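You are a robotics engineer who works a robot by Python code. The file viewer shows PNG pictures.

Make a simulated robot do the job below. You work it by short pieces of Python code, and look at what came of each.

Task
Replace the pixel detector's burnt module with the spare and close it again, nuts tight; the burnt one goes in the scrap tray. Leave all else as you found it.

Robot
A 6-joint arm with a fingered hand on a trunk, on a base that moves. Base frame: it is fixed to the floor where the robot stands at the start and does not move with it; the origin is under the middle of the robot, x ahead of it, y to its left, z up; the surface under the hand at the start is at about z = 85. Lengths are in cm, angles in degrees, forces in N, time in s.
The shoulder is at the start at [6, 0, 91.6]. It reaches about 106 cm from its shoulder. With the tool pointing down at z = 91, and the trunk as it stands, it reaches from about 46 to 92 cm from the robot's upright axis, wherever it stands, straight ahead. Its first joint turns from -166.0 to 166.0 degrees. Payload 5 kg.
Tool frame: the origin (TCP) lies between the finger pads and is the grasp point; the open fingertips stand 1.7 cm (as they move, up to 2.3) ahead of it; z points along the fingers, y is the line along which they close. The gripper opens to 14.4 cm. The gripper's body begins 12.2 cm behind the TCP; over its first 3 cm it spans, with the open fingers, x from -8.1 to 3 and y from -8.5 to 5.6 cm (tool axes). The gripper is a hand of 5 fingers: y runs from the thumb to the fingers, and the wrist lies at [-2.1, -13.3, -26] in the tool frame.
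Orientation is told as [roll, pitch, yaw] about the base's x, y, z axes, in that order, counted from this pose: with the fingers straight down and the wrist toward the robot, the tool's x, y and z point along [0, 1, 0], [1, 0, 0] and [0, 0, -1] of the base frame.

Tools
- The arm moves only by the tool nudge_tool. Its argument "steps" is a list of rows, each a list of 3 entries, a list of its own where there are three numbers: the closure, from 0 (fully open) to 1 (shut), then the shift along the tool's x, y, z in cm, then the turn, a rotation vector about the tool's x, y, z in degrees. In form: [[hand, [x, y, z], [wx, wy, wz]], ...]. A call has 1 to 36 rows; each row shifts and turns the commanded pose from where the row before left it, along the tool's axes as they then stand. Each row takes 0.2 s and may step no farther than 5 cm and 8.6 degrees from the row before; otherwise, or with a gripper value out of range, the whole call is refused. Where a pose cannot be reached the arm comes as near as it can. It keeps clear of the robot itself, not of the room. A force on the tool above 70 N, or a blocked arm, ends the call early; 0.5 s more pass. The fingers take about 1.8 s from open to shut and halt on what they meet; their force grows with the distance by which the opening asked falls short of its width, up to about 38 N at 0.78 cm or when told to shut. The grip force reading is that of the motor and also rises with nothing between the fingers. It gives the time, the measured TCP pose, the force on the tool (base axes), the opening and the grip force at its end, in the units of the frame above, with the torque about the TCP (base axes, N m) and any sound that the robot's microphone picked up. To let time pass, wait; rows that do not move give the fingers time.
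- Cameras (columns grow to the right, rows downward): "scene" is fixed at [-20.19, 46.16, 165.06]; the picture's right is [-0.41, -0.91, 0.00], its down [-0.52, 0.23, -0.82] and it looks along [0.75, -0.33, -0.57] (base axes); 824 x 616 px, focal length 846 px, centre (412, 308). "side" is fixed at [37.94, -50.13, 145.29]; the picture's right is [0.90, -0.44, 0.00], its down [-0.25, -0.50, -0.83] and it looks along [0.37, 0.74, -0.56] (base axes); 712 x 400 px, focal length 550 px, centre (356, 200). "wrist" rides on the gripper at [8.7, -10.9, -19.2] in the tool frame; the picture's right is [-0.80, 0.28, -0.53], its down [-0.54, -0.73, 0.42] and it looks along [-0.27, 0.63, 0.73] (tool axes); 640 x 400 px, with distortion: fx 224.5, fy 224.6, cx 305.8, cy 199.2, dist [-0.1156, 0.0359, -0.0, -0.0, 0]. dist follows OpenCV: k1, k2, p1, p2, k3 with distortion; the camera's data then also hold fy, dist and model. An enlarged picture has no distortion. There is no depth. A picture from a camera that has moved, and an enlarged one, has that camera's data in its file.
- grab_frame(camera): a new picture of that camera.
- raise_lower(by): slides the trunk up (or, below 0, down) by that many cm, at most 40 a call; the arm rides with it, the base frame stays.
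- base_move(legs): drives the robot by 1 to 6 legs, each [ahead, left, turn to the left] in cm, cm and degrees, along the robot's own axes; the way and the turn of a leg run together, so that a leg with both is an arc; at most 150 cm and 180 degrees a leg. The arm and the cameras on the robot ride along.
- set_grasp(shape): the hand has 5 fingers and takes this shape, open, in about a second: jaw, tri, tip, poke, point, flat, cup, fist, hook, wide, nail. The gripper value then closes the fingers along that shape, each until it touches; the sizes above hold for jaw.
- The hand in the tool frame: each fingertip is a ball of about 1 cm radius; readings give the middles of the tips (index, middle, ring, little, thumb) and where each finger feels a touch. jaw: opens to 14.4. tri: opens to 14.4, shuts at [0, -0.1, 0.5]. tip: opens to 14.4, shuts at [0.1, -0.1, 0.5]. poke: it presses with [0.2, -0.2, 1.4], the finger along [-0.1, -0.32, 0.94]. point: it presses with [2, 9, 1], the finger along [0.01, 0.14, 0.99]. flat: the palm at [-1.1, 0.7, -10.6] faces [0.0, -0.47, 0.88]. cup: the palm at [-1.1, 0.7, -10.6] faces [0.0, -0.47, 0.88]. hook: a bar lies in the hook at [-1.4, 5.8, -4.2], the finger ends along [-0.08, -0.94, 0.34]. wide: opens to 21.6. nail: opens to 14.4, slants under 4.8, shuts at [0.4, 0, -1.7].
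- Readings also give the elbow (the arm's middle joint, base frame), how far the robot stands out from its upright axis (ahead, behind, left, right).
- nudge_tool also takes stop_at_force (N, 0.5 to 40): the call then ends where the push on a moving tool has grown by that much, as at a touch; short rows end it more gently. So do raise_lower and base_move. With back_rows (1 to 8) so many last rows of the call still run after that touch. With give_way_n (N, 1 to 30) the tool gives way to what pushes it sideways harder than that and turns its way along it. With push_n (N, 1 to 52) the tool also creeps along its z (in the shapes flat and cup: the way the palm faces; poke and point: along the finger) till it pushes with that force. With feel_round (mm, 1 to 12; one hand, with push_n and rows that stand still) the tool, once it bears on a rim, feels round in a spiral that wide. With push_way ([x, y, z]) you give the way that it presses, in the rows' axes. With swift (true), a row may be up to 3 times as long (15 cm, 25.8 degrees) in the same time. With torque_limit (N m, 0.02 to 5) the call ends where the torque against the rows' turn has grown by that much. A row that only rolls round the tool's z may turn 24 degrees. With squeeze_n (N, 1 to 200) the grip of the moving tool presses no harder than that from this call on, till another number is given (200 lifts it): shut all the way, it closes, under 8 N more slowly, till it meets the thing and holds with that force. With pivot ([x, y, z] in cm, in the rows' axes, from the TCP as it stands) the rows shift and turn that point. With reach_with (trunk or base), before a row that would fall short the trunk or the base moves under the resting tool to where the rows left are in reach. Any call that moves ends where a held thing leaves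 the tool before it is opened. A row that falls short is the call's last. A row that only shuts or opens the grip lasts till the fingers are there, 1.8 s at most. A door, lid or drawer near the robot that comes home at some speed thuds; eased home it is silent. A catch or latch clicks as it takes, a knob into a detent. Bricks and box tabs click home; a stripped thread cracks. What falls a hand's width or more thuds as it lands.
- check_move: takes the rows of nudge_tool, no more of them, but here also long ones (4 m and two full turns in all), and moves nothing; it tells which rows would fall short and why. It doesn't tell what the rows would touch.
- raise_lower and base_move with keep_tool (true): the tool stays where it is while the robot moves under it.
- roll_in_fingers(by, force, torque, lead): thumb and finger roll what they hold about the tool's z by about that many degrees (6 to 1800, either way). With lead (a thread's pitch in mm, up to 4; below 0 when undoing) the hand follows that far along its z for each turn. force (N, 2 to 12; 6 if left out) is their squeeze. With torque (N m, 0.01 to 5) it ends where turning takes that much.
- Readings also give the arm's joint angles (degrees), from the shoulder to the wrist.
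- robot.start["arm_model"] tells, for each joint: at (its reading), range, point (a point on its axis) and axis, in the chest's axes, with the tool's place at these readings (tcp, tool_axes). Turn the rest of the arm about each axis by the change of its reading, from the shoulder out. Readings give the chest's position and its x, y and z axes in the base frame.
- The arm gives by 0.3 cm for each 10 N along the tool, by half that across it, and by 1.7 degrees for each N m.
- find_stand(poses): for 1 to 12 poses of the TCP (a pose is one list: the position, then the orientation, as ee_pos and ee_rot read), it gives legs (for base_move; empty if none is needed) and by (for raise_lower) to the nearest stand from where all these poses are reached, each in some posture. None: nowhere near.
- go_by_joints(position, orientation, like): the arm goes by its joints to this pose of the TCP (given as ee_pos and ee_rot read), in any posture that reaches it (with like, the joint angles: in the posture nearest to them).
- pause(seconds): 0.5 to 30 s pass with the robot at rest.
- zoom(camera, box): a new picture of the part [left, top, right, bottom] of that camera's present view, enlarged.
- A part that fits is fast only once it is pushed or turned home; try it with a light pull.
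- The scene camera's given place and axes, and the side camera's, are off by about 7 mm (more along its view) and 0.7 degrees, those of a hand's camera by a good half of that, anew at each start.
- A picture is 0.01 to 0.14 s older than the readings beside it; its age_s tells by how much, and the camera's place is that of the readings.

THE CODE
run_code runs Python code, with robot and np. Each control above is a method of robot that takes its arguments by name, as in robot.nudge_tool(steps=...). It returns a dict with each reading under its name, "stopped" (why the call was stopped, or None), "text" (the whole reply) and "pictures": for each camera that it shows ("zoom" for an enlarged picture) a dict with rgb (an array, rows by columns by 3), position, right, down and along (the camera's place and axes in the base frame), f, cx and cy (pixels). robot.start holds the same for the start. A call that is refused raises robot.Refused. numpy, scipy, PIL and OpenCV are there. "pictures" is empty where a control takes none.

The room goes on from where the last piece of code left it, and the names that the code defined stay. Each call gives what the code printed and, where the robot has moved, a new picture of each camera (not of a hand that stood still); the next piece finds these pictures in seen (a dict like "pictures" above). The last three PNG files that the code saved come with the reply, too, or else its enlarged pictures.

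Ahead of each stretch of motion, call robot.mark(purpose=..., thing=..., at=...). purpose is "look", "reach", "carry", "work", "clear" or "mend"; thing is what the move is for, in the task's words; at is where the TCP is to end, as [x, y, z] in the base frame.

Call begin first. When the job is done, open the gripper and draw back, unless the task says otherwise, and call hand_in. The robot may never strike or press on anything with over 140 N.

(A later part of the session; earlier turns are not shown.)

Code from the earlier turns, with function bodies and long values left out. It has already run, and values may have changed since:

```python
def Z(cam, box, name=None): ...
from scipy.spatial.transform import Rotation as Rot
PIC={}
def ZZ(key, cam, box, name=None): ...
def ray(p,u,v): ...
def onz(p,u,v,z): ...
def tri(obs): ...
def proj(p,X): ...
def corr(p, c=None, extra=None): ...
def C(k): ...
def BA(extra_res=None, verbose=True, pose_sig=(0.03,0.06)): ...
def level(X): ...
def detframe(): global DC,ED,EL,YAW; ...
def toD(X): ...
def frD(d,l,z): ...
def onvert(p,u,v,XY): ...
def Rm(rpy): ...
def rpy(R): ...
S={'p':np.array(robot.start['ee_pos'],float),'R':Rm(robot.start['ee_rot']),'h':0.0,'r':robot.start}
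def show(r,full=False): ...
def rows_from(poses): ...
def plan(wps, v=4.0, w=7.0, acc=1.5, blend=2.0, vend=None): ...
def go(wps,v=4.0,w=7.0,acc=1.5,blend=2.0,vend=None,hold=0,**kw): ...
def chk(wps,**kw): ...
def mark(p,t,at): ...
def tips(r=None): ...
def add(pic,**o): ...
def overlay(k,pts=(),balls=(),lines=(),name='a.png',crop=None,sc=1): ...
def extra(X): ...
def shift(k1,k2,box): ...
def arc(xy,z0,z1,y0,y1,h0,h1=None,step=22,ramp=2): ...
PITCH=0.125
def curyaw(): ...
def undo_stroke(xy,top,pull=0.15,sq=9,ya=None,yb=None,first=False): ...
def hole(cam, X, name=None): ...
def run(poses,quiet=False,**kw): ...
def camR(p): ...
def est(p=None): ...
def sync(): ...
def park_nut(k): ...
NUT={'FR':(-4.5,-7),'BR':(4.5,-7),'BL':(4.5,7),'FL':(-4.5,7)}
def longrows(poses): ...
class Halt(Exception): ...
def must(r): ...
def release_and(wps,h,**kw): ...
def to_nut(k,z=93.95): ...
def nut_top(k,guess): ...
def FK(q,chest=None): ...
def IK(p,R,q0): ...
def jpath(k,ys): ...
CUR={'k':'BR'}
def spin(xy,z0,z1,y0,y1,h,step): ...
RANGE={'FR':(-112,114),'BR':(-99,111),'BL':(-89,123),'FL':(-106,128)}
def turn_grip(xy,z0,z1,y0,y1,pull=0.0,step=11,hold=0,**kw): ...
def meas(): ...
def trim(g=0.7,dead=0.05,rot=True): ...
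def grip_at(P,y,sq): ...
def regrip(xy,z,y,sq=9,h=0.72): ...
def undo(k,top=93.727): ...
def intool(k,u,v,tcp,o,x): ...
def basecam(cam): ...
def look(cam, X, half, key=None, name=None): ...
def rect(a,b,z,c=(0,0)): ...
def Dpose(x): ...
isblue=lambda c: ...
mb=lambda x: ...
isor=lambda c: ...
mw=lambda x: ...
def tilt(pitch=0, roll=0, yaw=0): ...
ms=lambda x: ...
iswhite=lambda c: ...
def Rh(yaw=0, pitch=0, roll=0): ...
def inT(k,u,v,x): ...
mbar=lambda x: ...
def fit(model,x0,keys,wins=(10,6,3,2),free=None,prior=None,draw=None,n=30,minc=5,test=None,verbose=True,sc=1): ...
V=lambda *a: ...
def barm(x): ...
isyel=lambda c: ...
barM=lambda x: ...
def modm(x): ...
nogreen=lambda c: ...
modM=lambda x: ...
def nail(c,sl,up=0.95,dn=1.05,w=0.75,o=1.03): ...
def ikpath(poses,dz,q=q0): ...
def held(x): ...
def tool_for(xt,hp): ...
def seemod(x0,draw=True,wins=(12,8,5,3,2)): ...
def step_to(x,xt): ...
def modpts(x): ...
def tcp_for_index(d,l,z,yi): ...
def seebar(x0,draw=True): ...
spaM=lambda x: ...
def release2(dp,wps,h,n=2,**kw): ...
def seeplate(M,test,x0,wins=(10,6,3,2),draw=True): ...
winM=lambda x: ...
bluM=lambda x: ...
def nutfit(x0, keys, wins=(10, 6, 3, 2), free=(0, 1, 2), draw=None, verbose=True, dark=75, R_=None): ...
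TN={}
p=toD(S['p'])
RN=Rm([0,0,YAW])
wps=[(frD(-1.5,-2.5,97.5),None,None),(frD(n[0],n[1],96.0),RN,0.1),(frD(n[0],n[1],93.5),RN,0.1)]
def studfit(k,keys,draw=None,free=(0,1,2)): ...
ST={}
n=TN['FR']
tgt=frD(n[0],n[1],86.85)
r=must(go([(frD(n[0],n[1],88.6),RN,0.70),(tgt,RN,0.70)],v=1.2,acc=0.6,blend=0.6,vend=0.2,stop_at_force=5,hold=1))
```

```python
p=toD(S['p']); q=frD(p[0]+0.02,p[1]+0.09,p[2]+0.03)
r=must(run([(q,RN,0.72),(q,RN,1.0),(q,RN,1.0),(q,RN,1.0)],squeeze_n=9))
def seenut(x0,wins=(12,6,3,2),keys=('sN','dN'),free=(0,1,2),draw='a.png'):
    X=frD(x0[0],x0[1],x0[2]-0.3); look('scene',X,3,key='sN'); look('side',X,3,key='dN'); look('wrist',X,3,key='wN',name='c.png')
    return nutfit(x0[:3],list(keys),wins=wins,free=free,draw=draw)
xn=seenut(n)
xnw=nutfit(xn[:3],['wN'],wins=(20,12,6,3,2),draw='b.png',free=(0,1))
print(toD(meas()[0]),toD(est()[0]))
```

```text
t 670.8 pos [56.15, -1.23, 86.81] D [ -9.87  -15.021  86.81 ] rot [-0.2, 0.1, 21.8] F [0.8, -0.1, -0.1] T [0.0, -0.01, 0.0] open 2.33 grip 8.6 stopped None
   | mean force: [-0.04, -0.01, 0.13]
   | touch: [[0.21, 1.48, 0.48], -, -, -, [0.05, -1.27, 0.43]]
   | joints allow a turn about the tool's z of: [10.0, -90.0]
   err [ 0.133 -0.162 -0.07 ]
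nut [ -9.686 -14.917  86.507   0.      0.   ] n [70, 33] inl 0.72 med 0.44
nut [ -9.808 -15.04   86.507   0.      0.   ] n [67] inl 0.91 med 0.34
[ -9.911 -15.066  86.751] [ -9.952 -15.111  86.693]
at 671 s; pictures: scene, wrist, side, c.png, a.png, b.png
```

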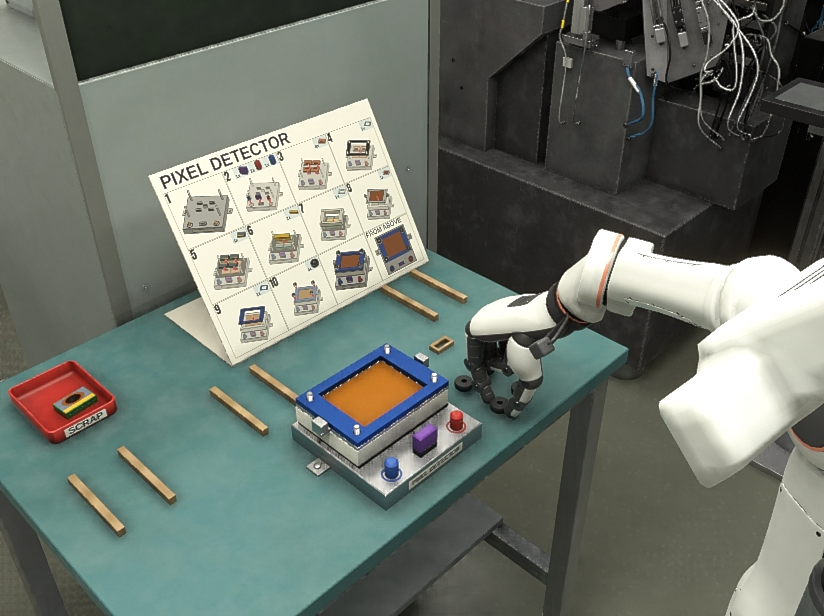

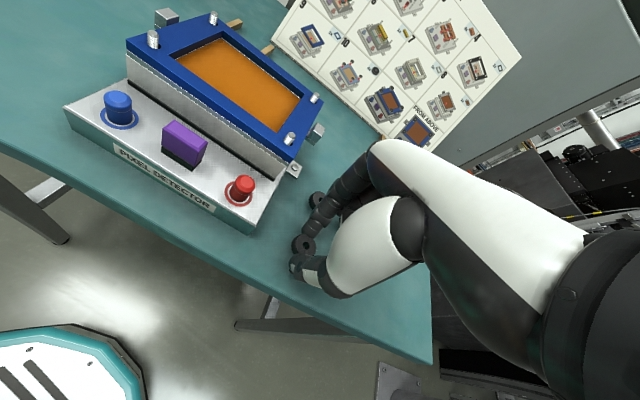

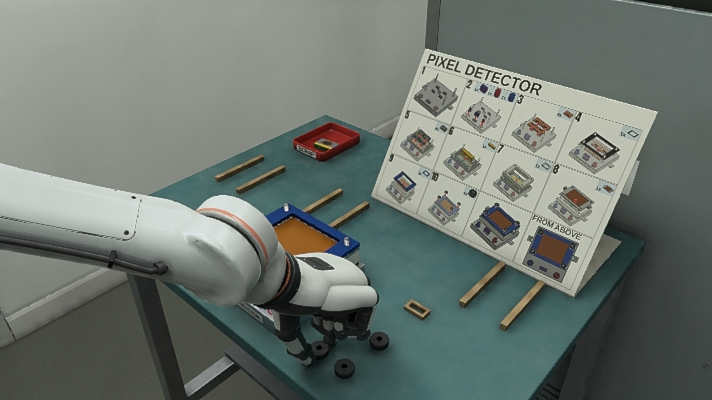

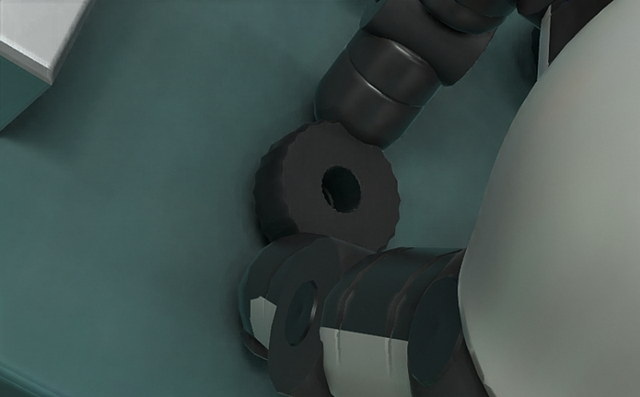

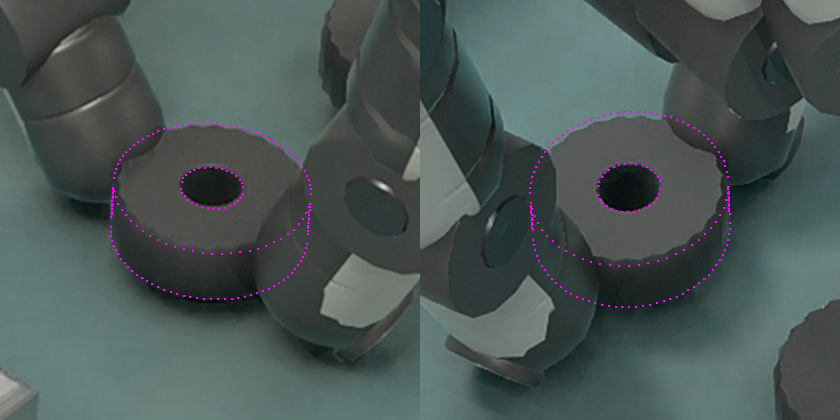

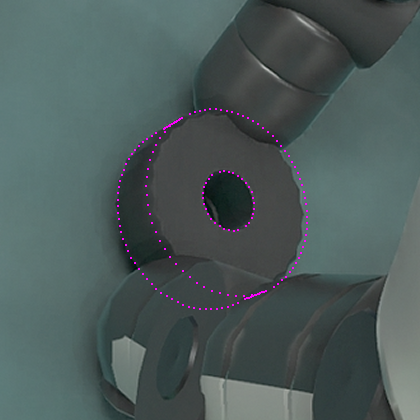

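```python
def nutoff():
    # the nut's top centre in the tool frame, from the hand camera alone
    p,R=est(); g=toD(p+R@np.array([0,0.05,0.3]))
    look('wrist',frD(*g),3,key='wN'); x=nutfit(g,['wN'],wins=(25,14,8,4,2),free=(0,1),verbose=False)
    return R.T@(frD(*x[:3])-p)
off=S['R'].T@(frD(*xn[:3])-meas()[0]); print('off',off,nutoff())
off=np.array([0.1,0.14,0.27])
k='FR'; CUR['k']=k; ya,yb=RANGE[k]; R1=Rm([0,0,yb]); A=frD(*ST[k][:2],95.05)
P1=A-R1@off; q=toD(P1); p=toD(S['p'])
mark('carry','nut',P1-[0,0,0.8])
wps=[(frD(p[0],p[1],91.0),Rm([0,0,35]),None),(frD(p[0]+1.5,p[1]+2,96.8),Rm([0,0,75]),None),(frD(q[0],q[1],97.0),R1,None),(P1,R1,None)]
chk(wps,v=2.5,w=7,blend=1.0,vend=0.3)
r=must(go(wps,v=2.5,w=7,acc=0.8,blend=1.0,vend=0.3,hold=2))
print(toD(meas()[0]),toD(S['p']),nutoff())
xn=seenut([*ST[k][:2],95.05],wins=(16,10,6,3,2))
```

```text
off [0.149 0.225 0.244] [0.027 0.209 0.3  ]
19 rows: every row is in reach
fingertips at the last pose, as now bent (base frame): [[57.6, 10.0, 94.8], [59.7, 8.1, 103.3], [62.1, 8.7, 104.4], [63.5, 9.4, 105.2], [59.3, 6.2, 94.8]]
t 675.4 pos [58.37, 8.17, 95.28] D [-4.339 -7.103 95.28 ] rot [-0.2, -0.1, 113.8] F [-0.3, 0.0, 0.2] T [0.03, -0.02, 0.0] open 2.33 grip 8.9 stopped None
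   | mean force: [0.34, 0.62, -0.07]
   | touch: [[0.08, 1.39, 0.49], -, -, -, [0.01, -1.17, 0.43]]
   | joints allow a turn about the tool's z of: [240.0, -10.0]
   err [ 0.037  0.043 -0.04 ]
[-4.297 -7.067 95.201] [-4.389 -7.13  95.32 ] [0.024 0.209 0.3  ]
nut [-4.26  -7.033 94.973  0.     0.   ] n [90, 75] inl 0.81 med 0.50
at 675 s; pictures: scene, wrist, side, c.png, a.png
```

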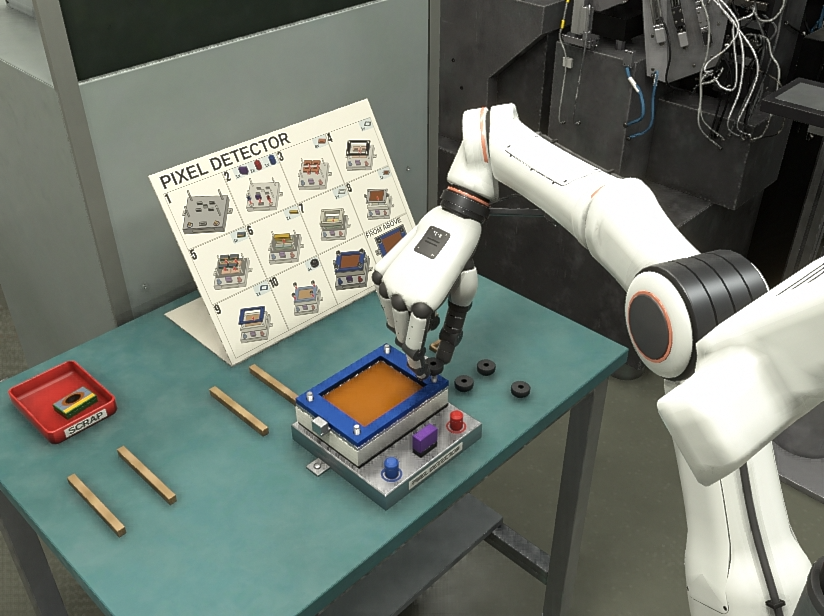

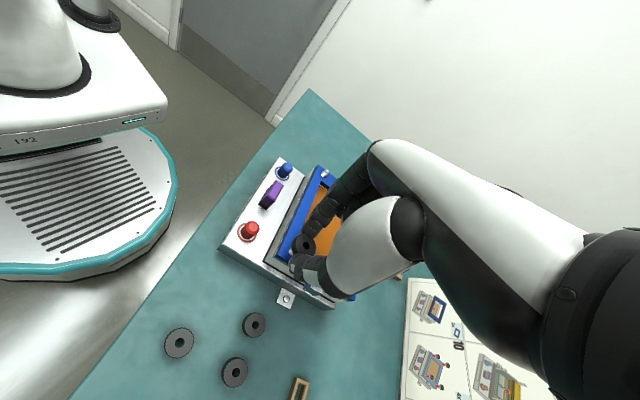

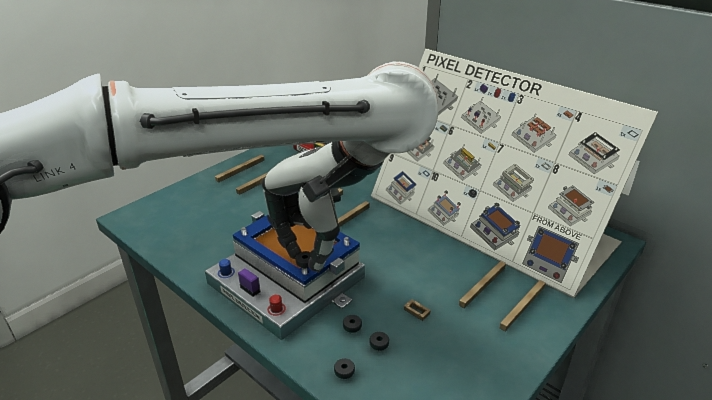

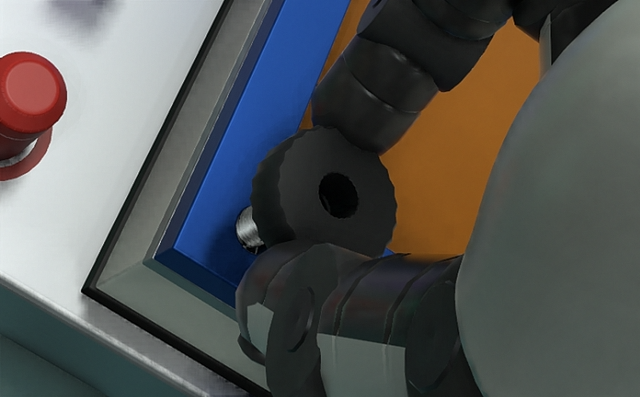

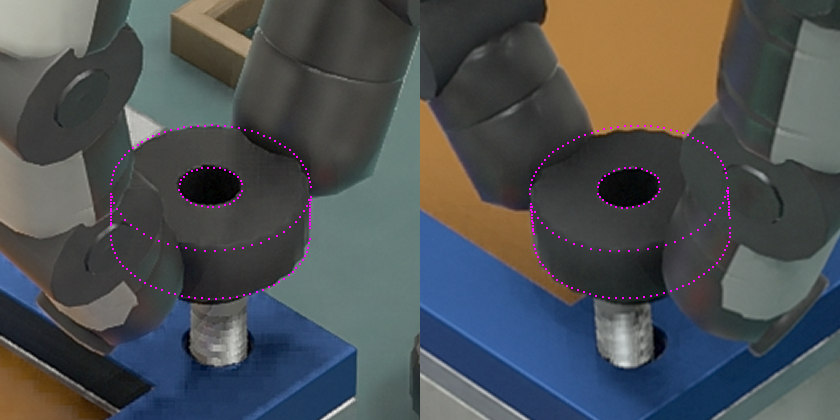

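```python
p=toD(S['p'])
r=must(go([(frD(p[0]-0.19,p[1]+0.03,p[2]-0.12),None,None)],v=0.15,acc=0.2,stop_at_force=2.5,hold=1))
print(toD(meas()[0]),toD(S['p']))
xn=seenut([*ST[k][:2],94.85],wins=(16,10,6,3,2))
```

```text
t 676.2 pos [58.16, 8.11, 94.99] D [-4.556 -7.082 94.99 ] rot [-0.2, -0.1, 113.7] F [-0.6, 0.3, 0.3] T [0.01, -0.04, 0.01] open 2.33 grip 9.6 stopped None
   | touch: [[0.15, 1.4, 0.51], -, -, -, [-0.06, -1.16, 0.49]]
   | joints allow a turn about the tool's z of: [240.0, -10.0]
   err [ 0.015  0.025 -0.21 ]
[-4.534 -7.121 95.08 ] [-4.579 -7.1   95.2  ]
nut [-4.493 -7.05  94.805  0.     0.   ] n [84, 76] inl 0.80 med 0.45
at 676 s; pictures: scene, wrist, side, c.png, a.png
```

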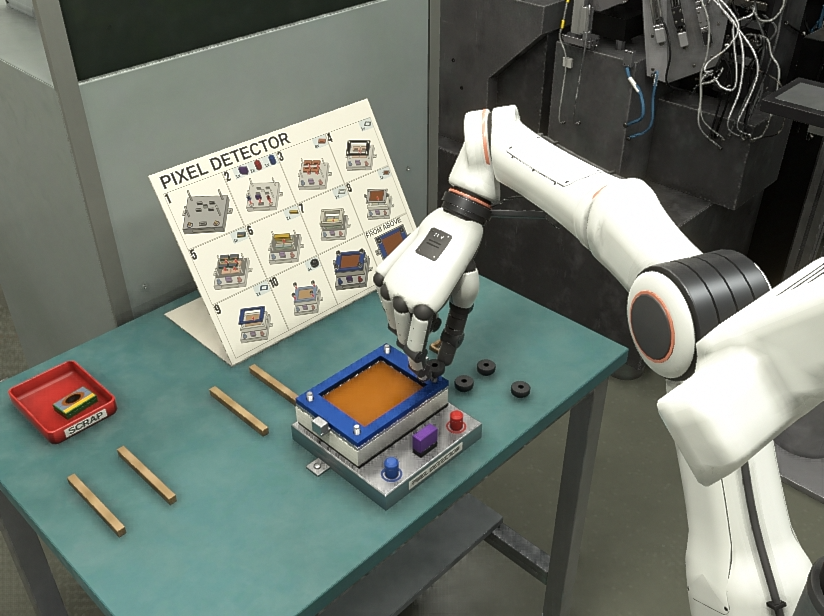

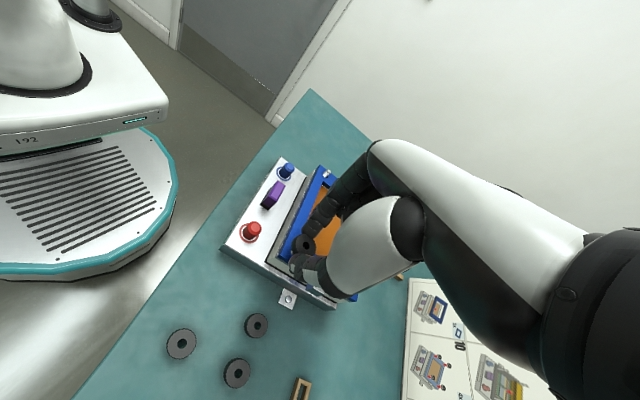

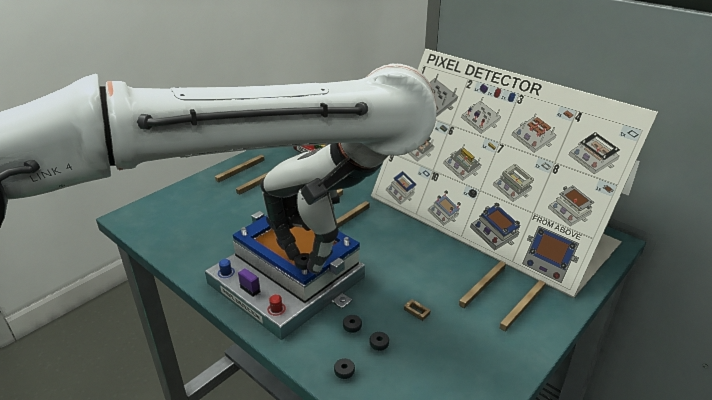

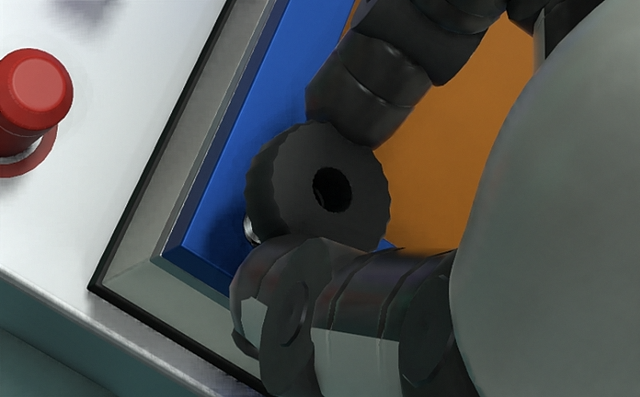

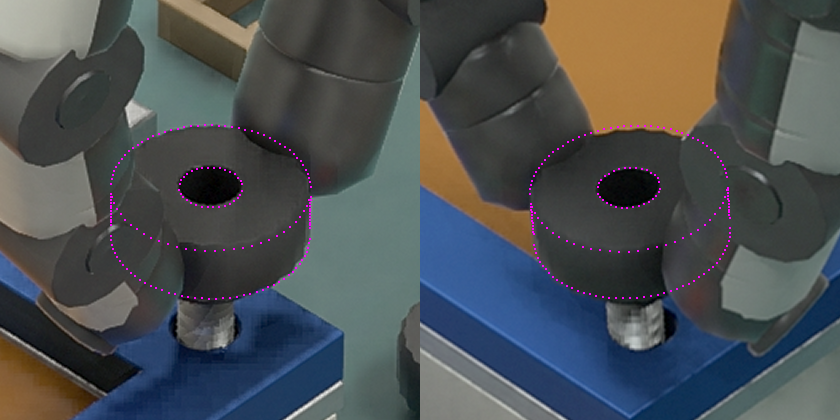

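```python
p=toD(S['p'])
r=go([(frD(p[0],p[1]+0.05,p[2]-0.05),None,None),(frD(p[0],p[1]+0.05,p[2]-0.68),None,None)],v=0.13,acc=0.2,blend=0.03,stop_at_force=3,hold=2)
print(toD(meas()[0]),toD(S['p']))
xn=seenut([*ST[k][:2],94.3],wins=(20,12,6,3,2))
print(nut_top(k,xn[2]))
xn2=nutfit(xn[:3],['sN','dN'],wins=(4,2),free=(0,1,2,3,4),draw='b.png')
```

```text
t 678.0 pos [58.25, 8.03, 94.4] D [-4.502 -7.189 94.4  ] rot [-0.2, -0.2, 113.7] F [-1.2, 2.1, 2.4] T [0.0, 0.05, 0.0] open 2.31 grip 9.1 stopped None
   | mean force: [-0.89, 0.72, 1.2]
   | touch: [[0.0, 1.39, 0.58], -, -, -, [0.04, -1.19, 0.43]]
   | joints allow a turn about the tool's z of: [250.0, -10.0]
   err [ 0.123 -0.101 -0.12 ]
[-4.444 -7.241 94.415] [-4.579 -7.05  94.52 ]
nut [-4.485 -7.011 94.186  0.     0.   ] n [74, 72] inl 0.77 med 0.51
(94.2255, (94.25, 24.7, np.float64(-0.5)), (94.201, 22.9, np.float64(0.5)))
nut [-4.469 -7.016 94.175 -0.646  2.725] n [82, 84] inl 0.84 med 0.47
at 678 s; pictures: scene, wrist, side, c.png, a.png, b.png
```

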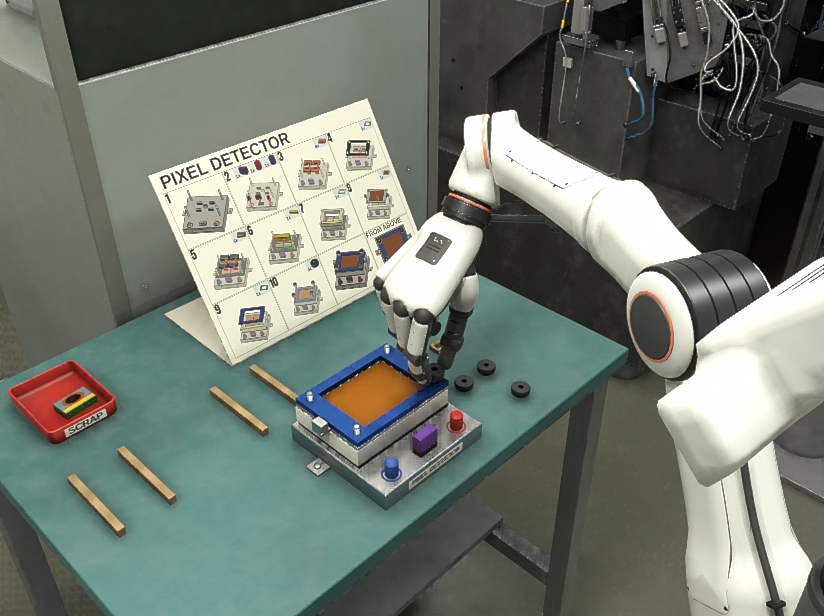

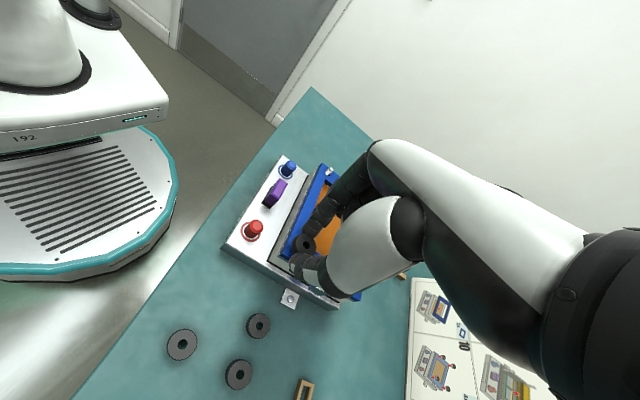

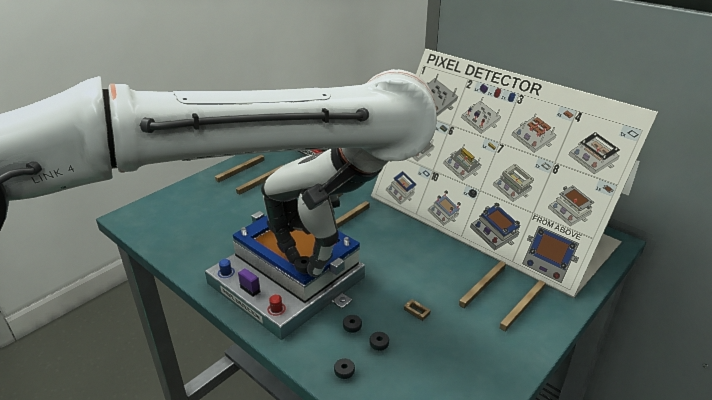

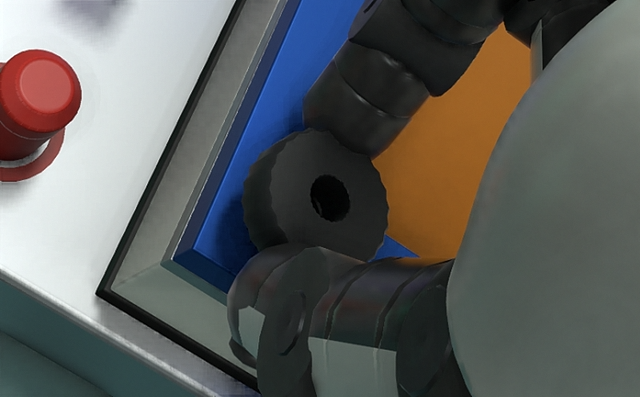

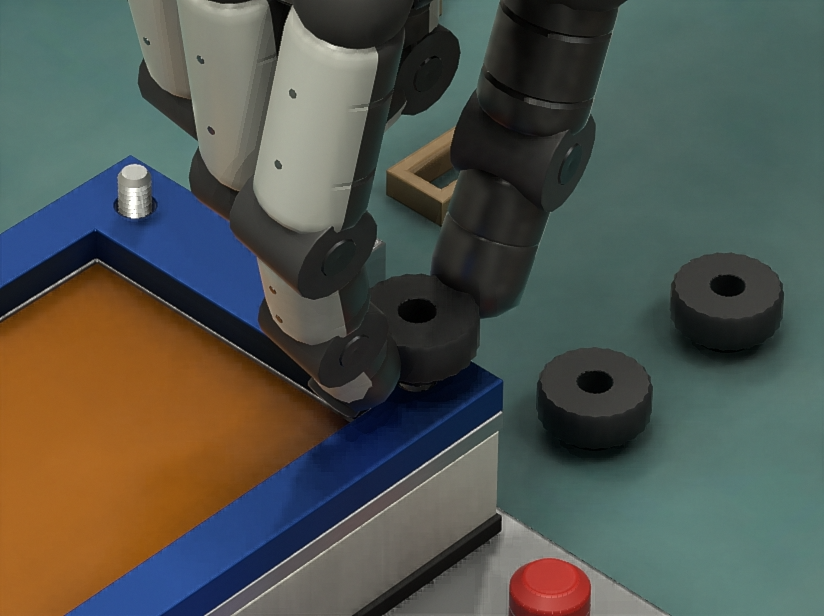

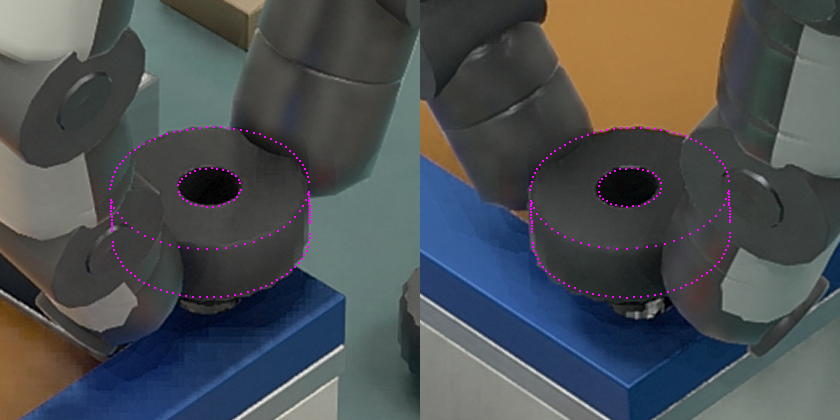

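```python
def axis(): return frD(*ST[CUR['k']][:2],0)[:2]
def screw(y1,z1,off=(0,0),step=8.5,hold=0,z0=None,**kw):
    y0=curyaw(); z0=S['p'][2] if z0 is None else z0; xy=axis(); o=np.array([off[0],off[1],0.])
    ps=[(q-Q@o,Q,h) for q,Q,h in spin(xy,z0,z1,y0,y1,1.0,step)]
    R0=Rm([0,0,y0]); d=S['p']-(np.r_[xy,z0]-R0@o); dR=Rot.from_matrix(S['R']@R0.T).as_rotvec()
    ps=[(q+d*max(0,1-(i+1)/4.),Rot.from_rotvec(dR*max(0,1-(i+1)/3.)).as_matrix()@Q,h) for i,(q,Q,h) in enumerate(ps)]
    kw.setdefault('stop_at_force',25)
    return run(ps+[ps[-1]]*hold,quiet=True,**kw)
def rep(r): 
    t=[l for l in r['text'].split('\n') if l.startswith(('touch','heard'))]
    print('  t',r['clock'],'D',toD(r['ee_pos']),'yaw',r['ee_rot'][2],'F',r['force'],'T',r['torque'],'open',r['opening'],'grip',r['grip_force'],t)
mark('work','nut',frD(*ST[k][:2],94.2))
r=screw(ya,94.36,off=(0.03,0.14),z0=94.46,torque_limit=0.2); rep(r)
print(nut_top(k,94.15))
xn=seenut([*ST[k][:2],94.12],wins=(8,5,3,2),draw='b.png')
```

```text
t 684.4 D [-4.304 -6.773 94.49 ] yaw -111.7 F [-3.7, -0.4, -0.7] T [-0.02, 0.03, 0.08] open 2.33 grip 8.8 ['touch: [[0.06, 1.52, 0.56], -, -, -, [0.03, -1.01, 0.37]]']
(94.16600000000001, (94.186, 25.0, np.float64(0.5)), (93.803, 2.0, np.float64(-3.0)))
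nut [-4.488 -6.999 94.136  0.     0.   ] n [69, 58] inl 0.86 med 0.43
at 684 s; pictures: scene, wrist, side, a.png, c.png, b.png
```

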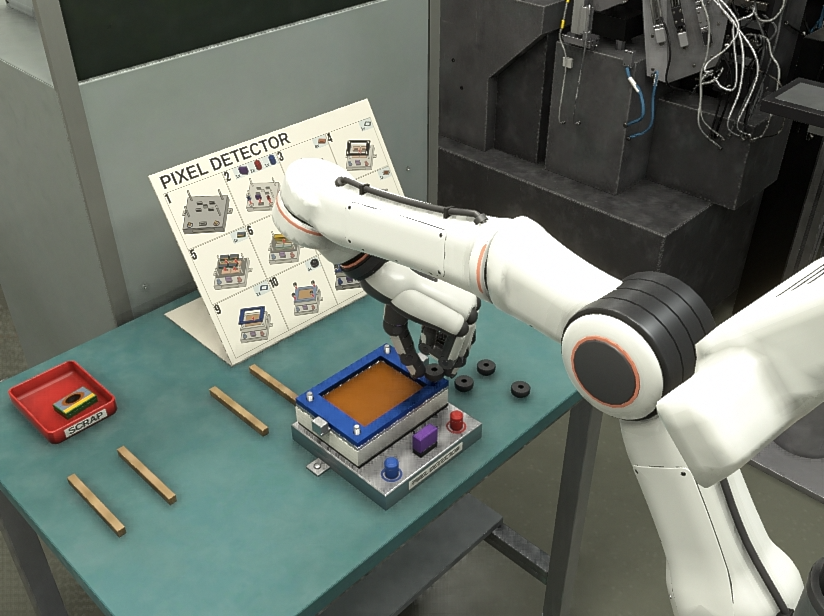

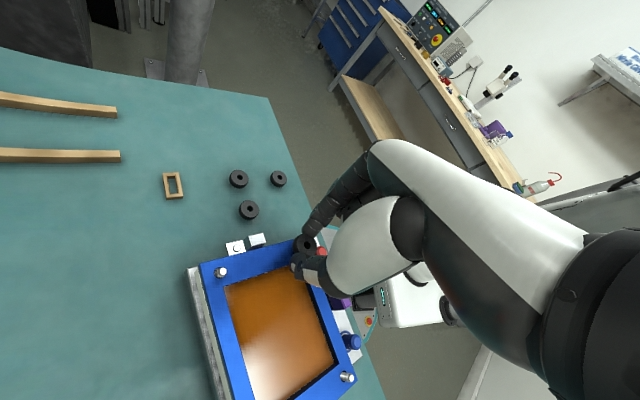

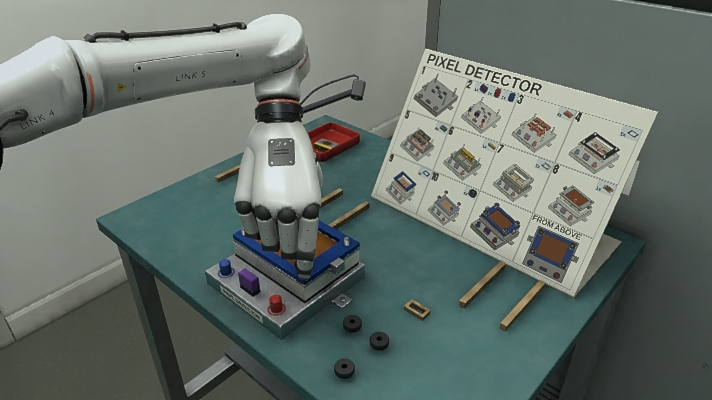

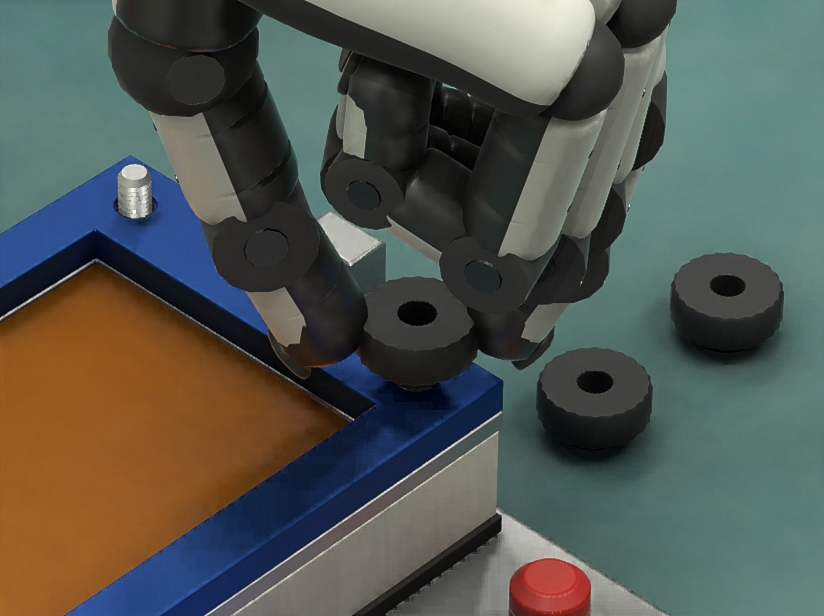

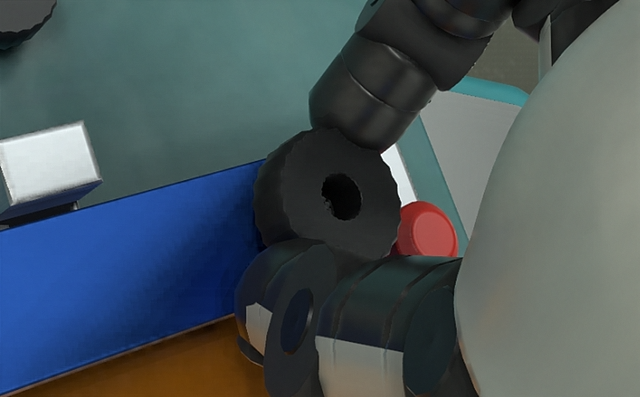

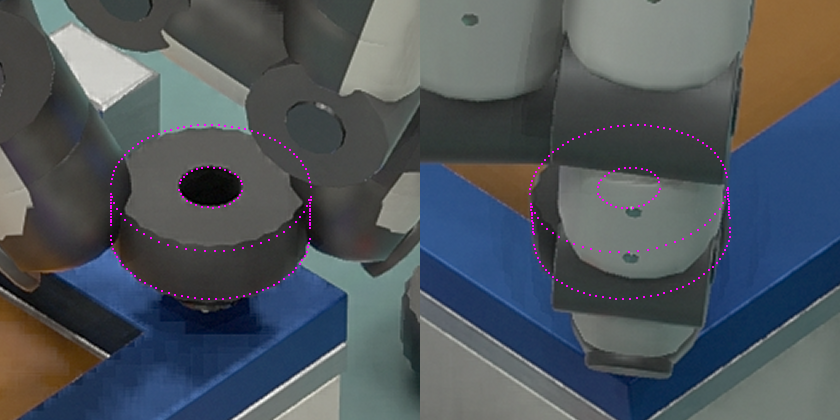

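```python
TIGHT=93.727
def top_now(k,guess):
    t,a,b=nut_top(k,guess); return t,a[1],b[1]
def rundown(k,top,nmax=6,until=0.13):
    CUR['k']=k; xy=axis(); ya,yb=RANGE[k]; drop=PITCH*(yb-ya)/360
    for i in range(nmax):
        if top-TIGHT<until: break
        z=max(94.24,top+0.25)
        regrip(xy,z,yb)
        r=screw(ya,max(94.22,z-drop),z0=z,torque_limit=0.2); rep(r)
        t,ca,cb=top_now(k,top-drop); print(i,'expect %.3f'%(top-drop),'seen',t,ca,cb)
        if r['stopped']: return top,r
        if t is not None and t>top-drop+0.05: print('slip?'); return t,r
        top=top-drop if t is None else (top-drop+t)/2
    return top,r
top,r=rundown('FR',94.16,nmax=2); print(top)
```

```text
regrip e [ 0.13 -0.13  0.02] F [-1.5, 2.6, -0.4] open 2.23 grip 8.9
  t 699.3 D [-4.458 -7.024 94.41 ] yaw -112.0 F [-5.8, -1.6, 0.6] T [0.0, 0.01, 0.02] open 2.15 grip 9.2 ['touch: [[-0.04, 1.34, 0.62], -, -, -, [0.03, -1.3, 0.49]]']
0 expect 94.082 seen 94.062 25.0 1.4
   regrip e [ 0.14 -0.03  0.05] F [-0.3, 1.7, 0.2] open 2.08 grip 8.7
  t 713.7 D [-4.493 -7.031 94.34 ] yaw -112.1 F [-1.4, 0.5, 0.5] T [-0.02, -0.02, 0.01] open 2.23 grip 9.8 ['touch: [[-0.01, 1.31, 0.57], -, -, -, [0.09, -1.26, 0.43]]']
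1 expect 93.993 seen 93.988 25.0 2.1
93.99064583333333
at 714 s; pictures: scene, wrist, side, a.png, b.png
```

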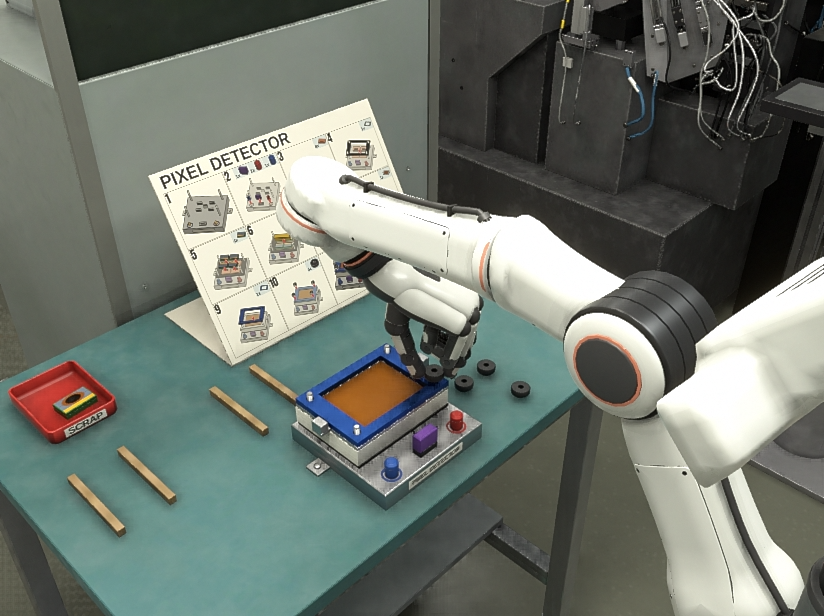

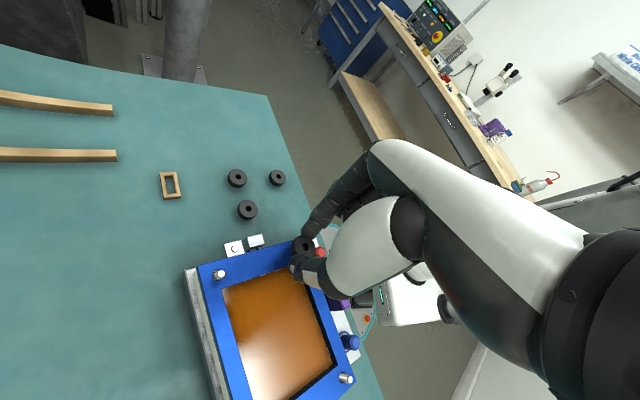

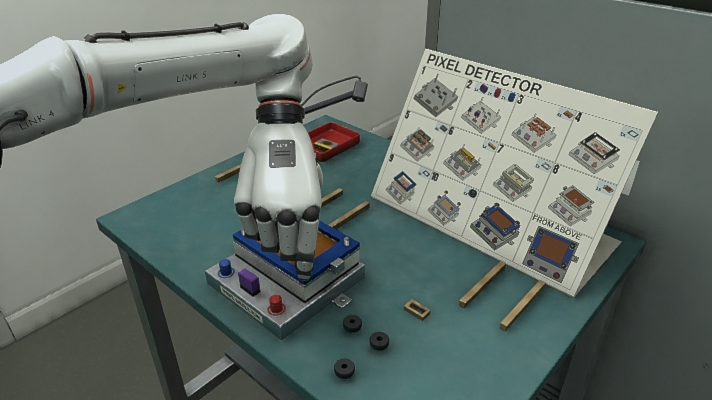

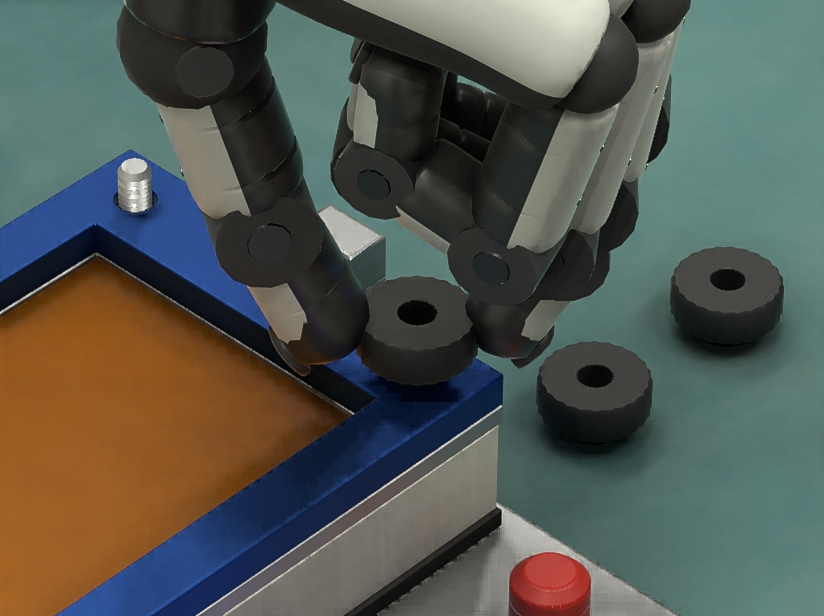

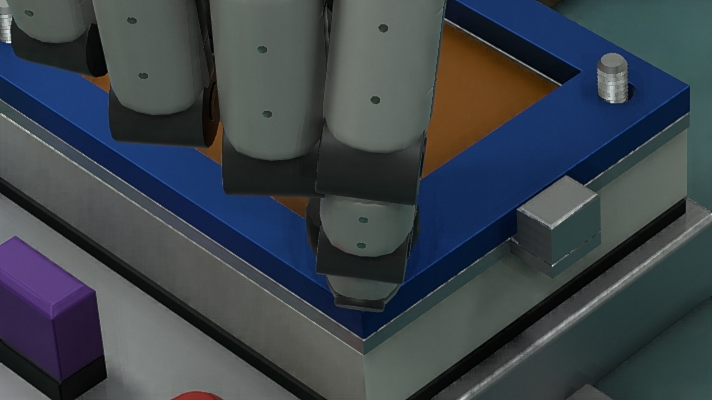

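```python
top,r=rundown('FR',top,nmax=3,until=0.09); print(top)
```

```text
regrip e [0.05 0.02 0.08] F [-0.7, 2.2, -0.4] open 2.05 grip 8.9
  t 727.4 D [-4.59  -7.004 94.3  ] yaw -112.2 F [-2.4, -1.9, 0.5] T [0.02, -0.01, 0.04] open 1.98 grip 9.4 ['touch: [[-0.09, 1.25, 0.59], -, -, -, [0.13, -1.35, 0.59]]']
0 expect 93.912 seen 93.921 25.0 1.4
   regrip e [ 0.07 -0.08  0.19] F [0.2, 0.9, 0.1] open 2.47 grip 0.1
  t 740.2 D [-4.537 -7.143 94.23 ] yaw -112.0 F [-2.8, -0.4, 0.4] T [0.01, 0.0, 0.01] open 2.41 grip 8.9 ['touch: [[-0.04, 1.33, 0.58], -, -, -, [0.14, -1.32, 0.53]]']
1 expect 93.838 seen 93.825 25.0 1.6
   regrip e [ 0.06 -0.13 -0.  ] F [0.0, 1.9, -0.1] open 2.29 grip 9.2
  t 753.7 D [-4.571 -6.957 94.19 ] yaw -112.0 F [-2.3, -0.1, 0.6] T [-0.02, 0.04, 0.01] open 2.2 grip 9.3 ['touch: [[-0.04, 1.3, 0.53], -, -, -, [0.1, -1.33, 0.58]]']
2 expect 93.753 seen 93.75500000000001 25.0 1.6
93.75404253472223
at 754 s; pictures: scene, wrist, side, a.png, b.png
```

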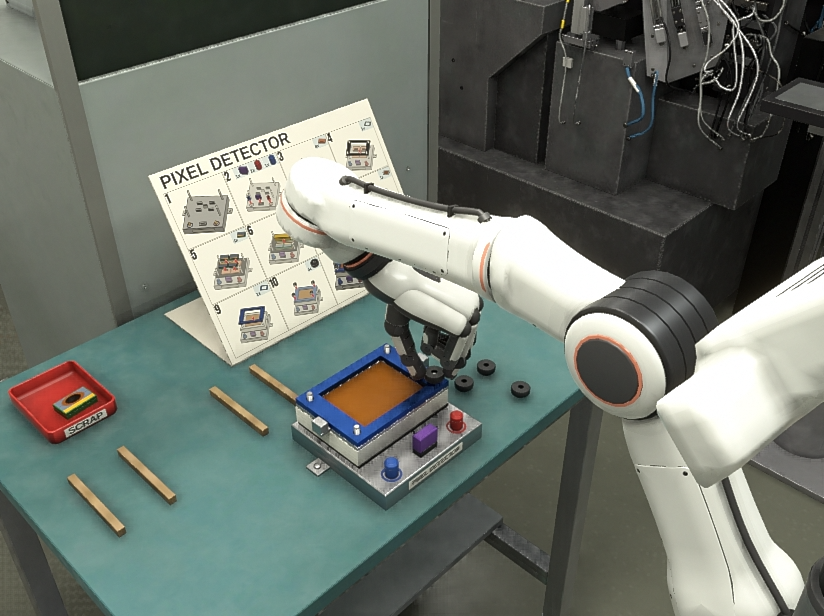

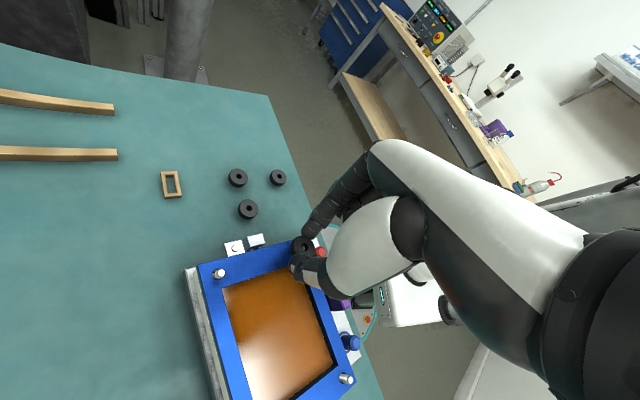

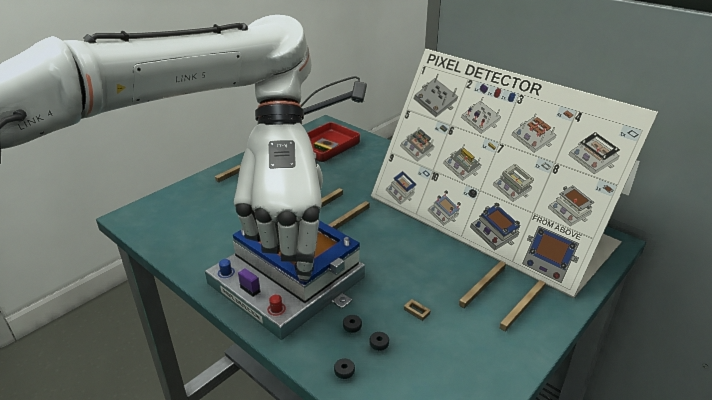

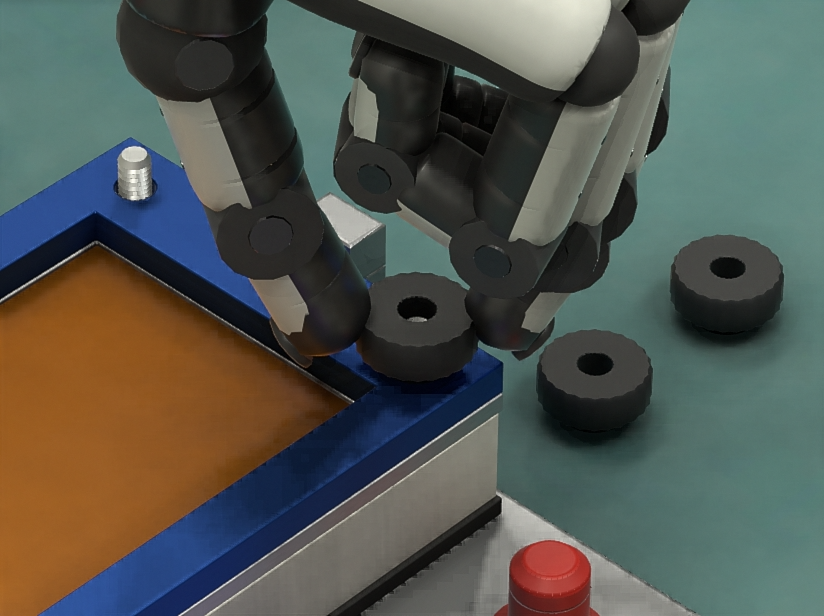

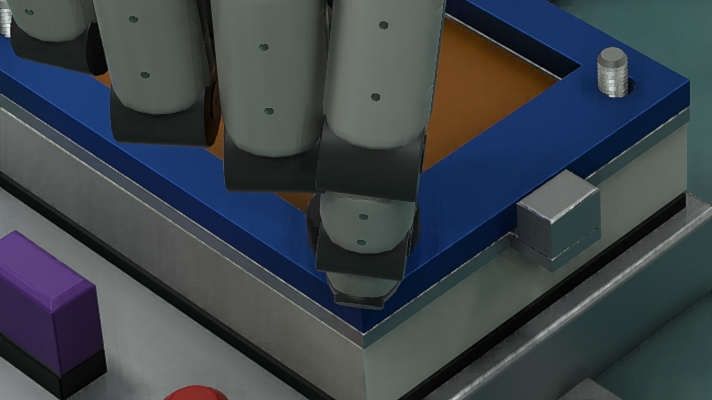

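```python
xy=axis()
regrip(xy,94.15,50,sq=14)
if S['r']['grip_force']<12: must(run([(S['p'],S['R'],1.0)]*2,quiet=True))
r=screw(-110,94.13,z0=94.15,step=5,torque_limit=0.16); rep(r)
print(top_now('FR',93.73))
```

```text
regrip e [ 0.09 -0.07  0.05] F [0.7, 0.4, 0.4] open 2.22 grip 13.8
  t 767.2 D [-4.446 -7.05  94.29 ] yaw -110.5 F [-1.3, -3.3, 1.9] T [0.03, -0.02, 0.07] open 2.04 grip 13.5 ['touch: [[0.1, 1.32, 0.71], -, -, -, [-0.1, -1.35, 0.8]]']
(93.703, 25.0, 6.7)
at 767 s; pictures: scene, wrist, side, a.png, b.png
```

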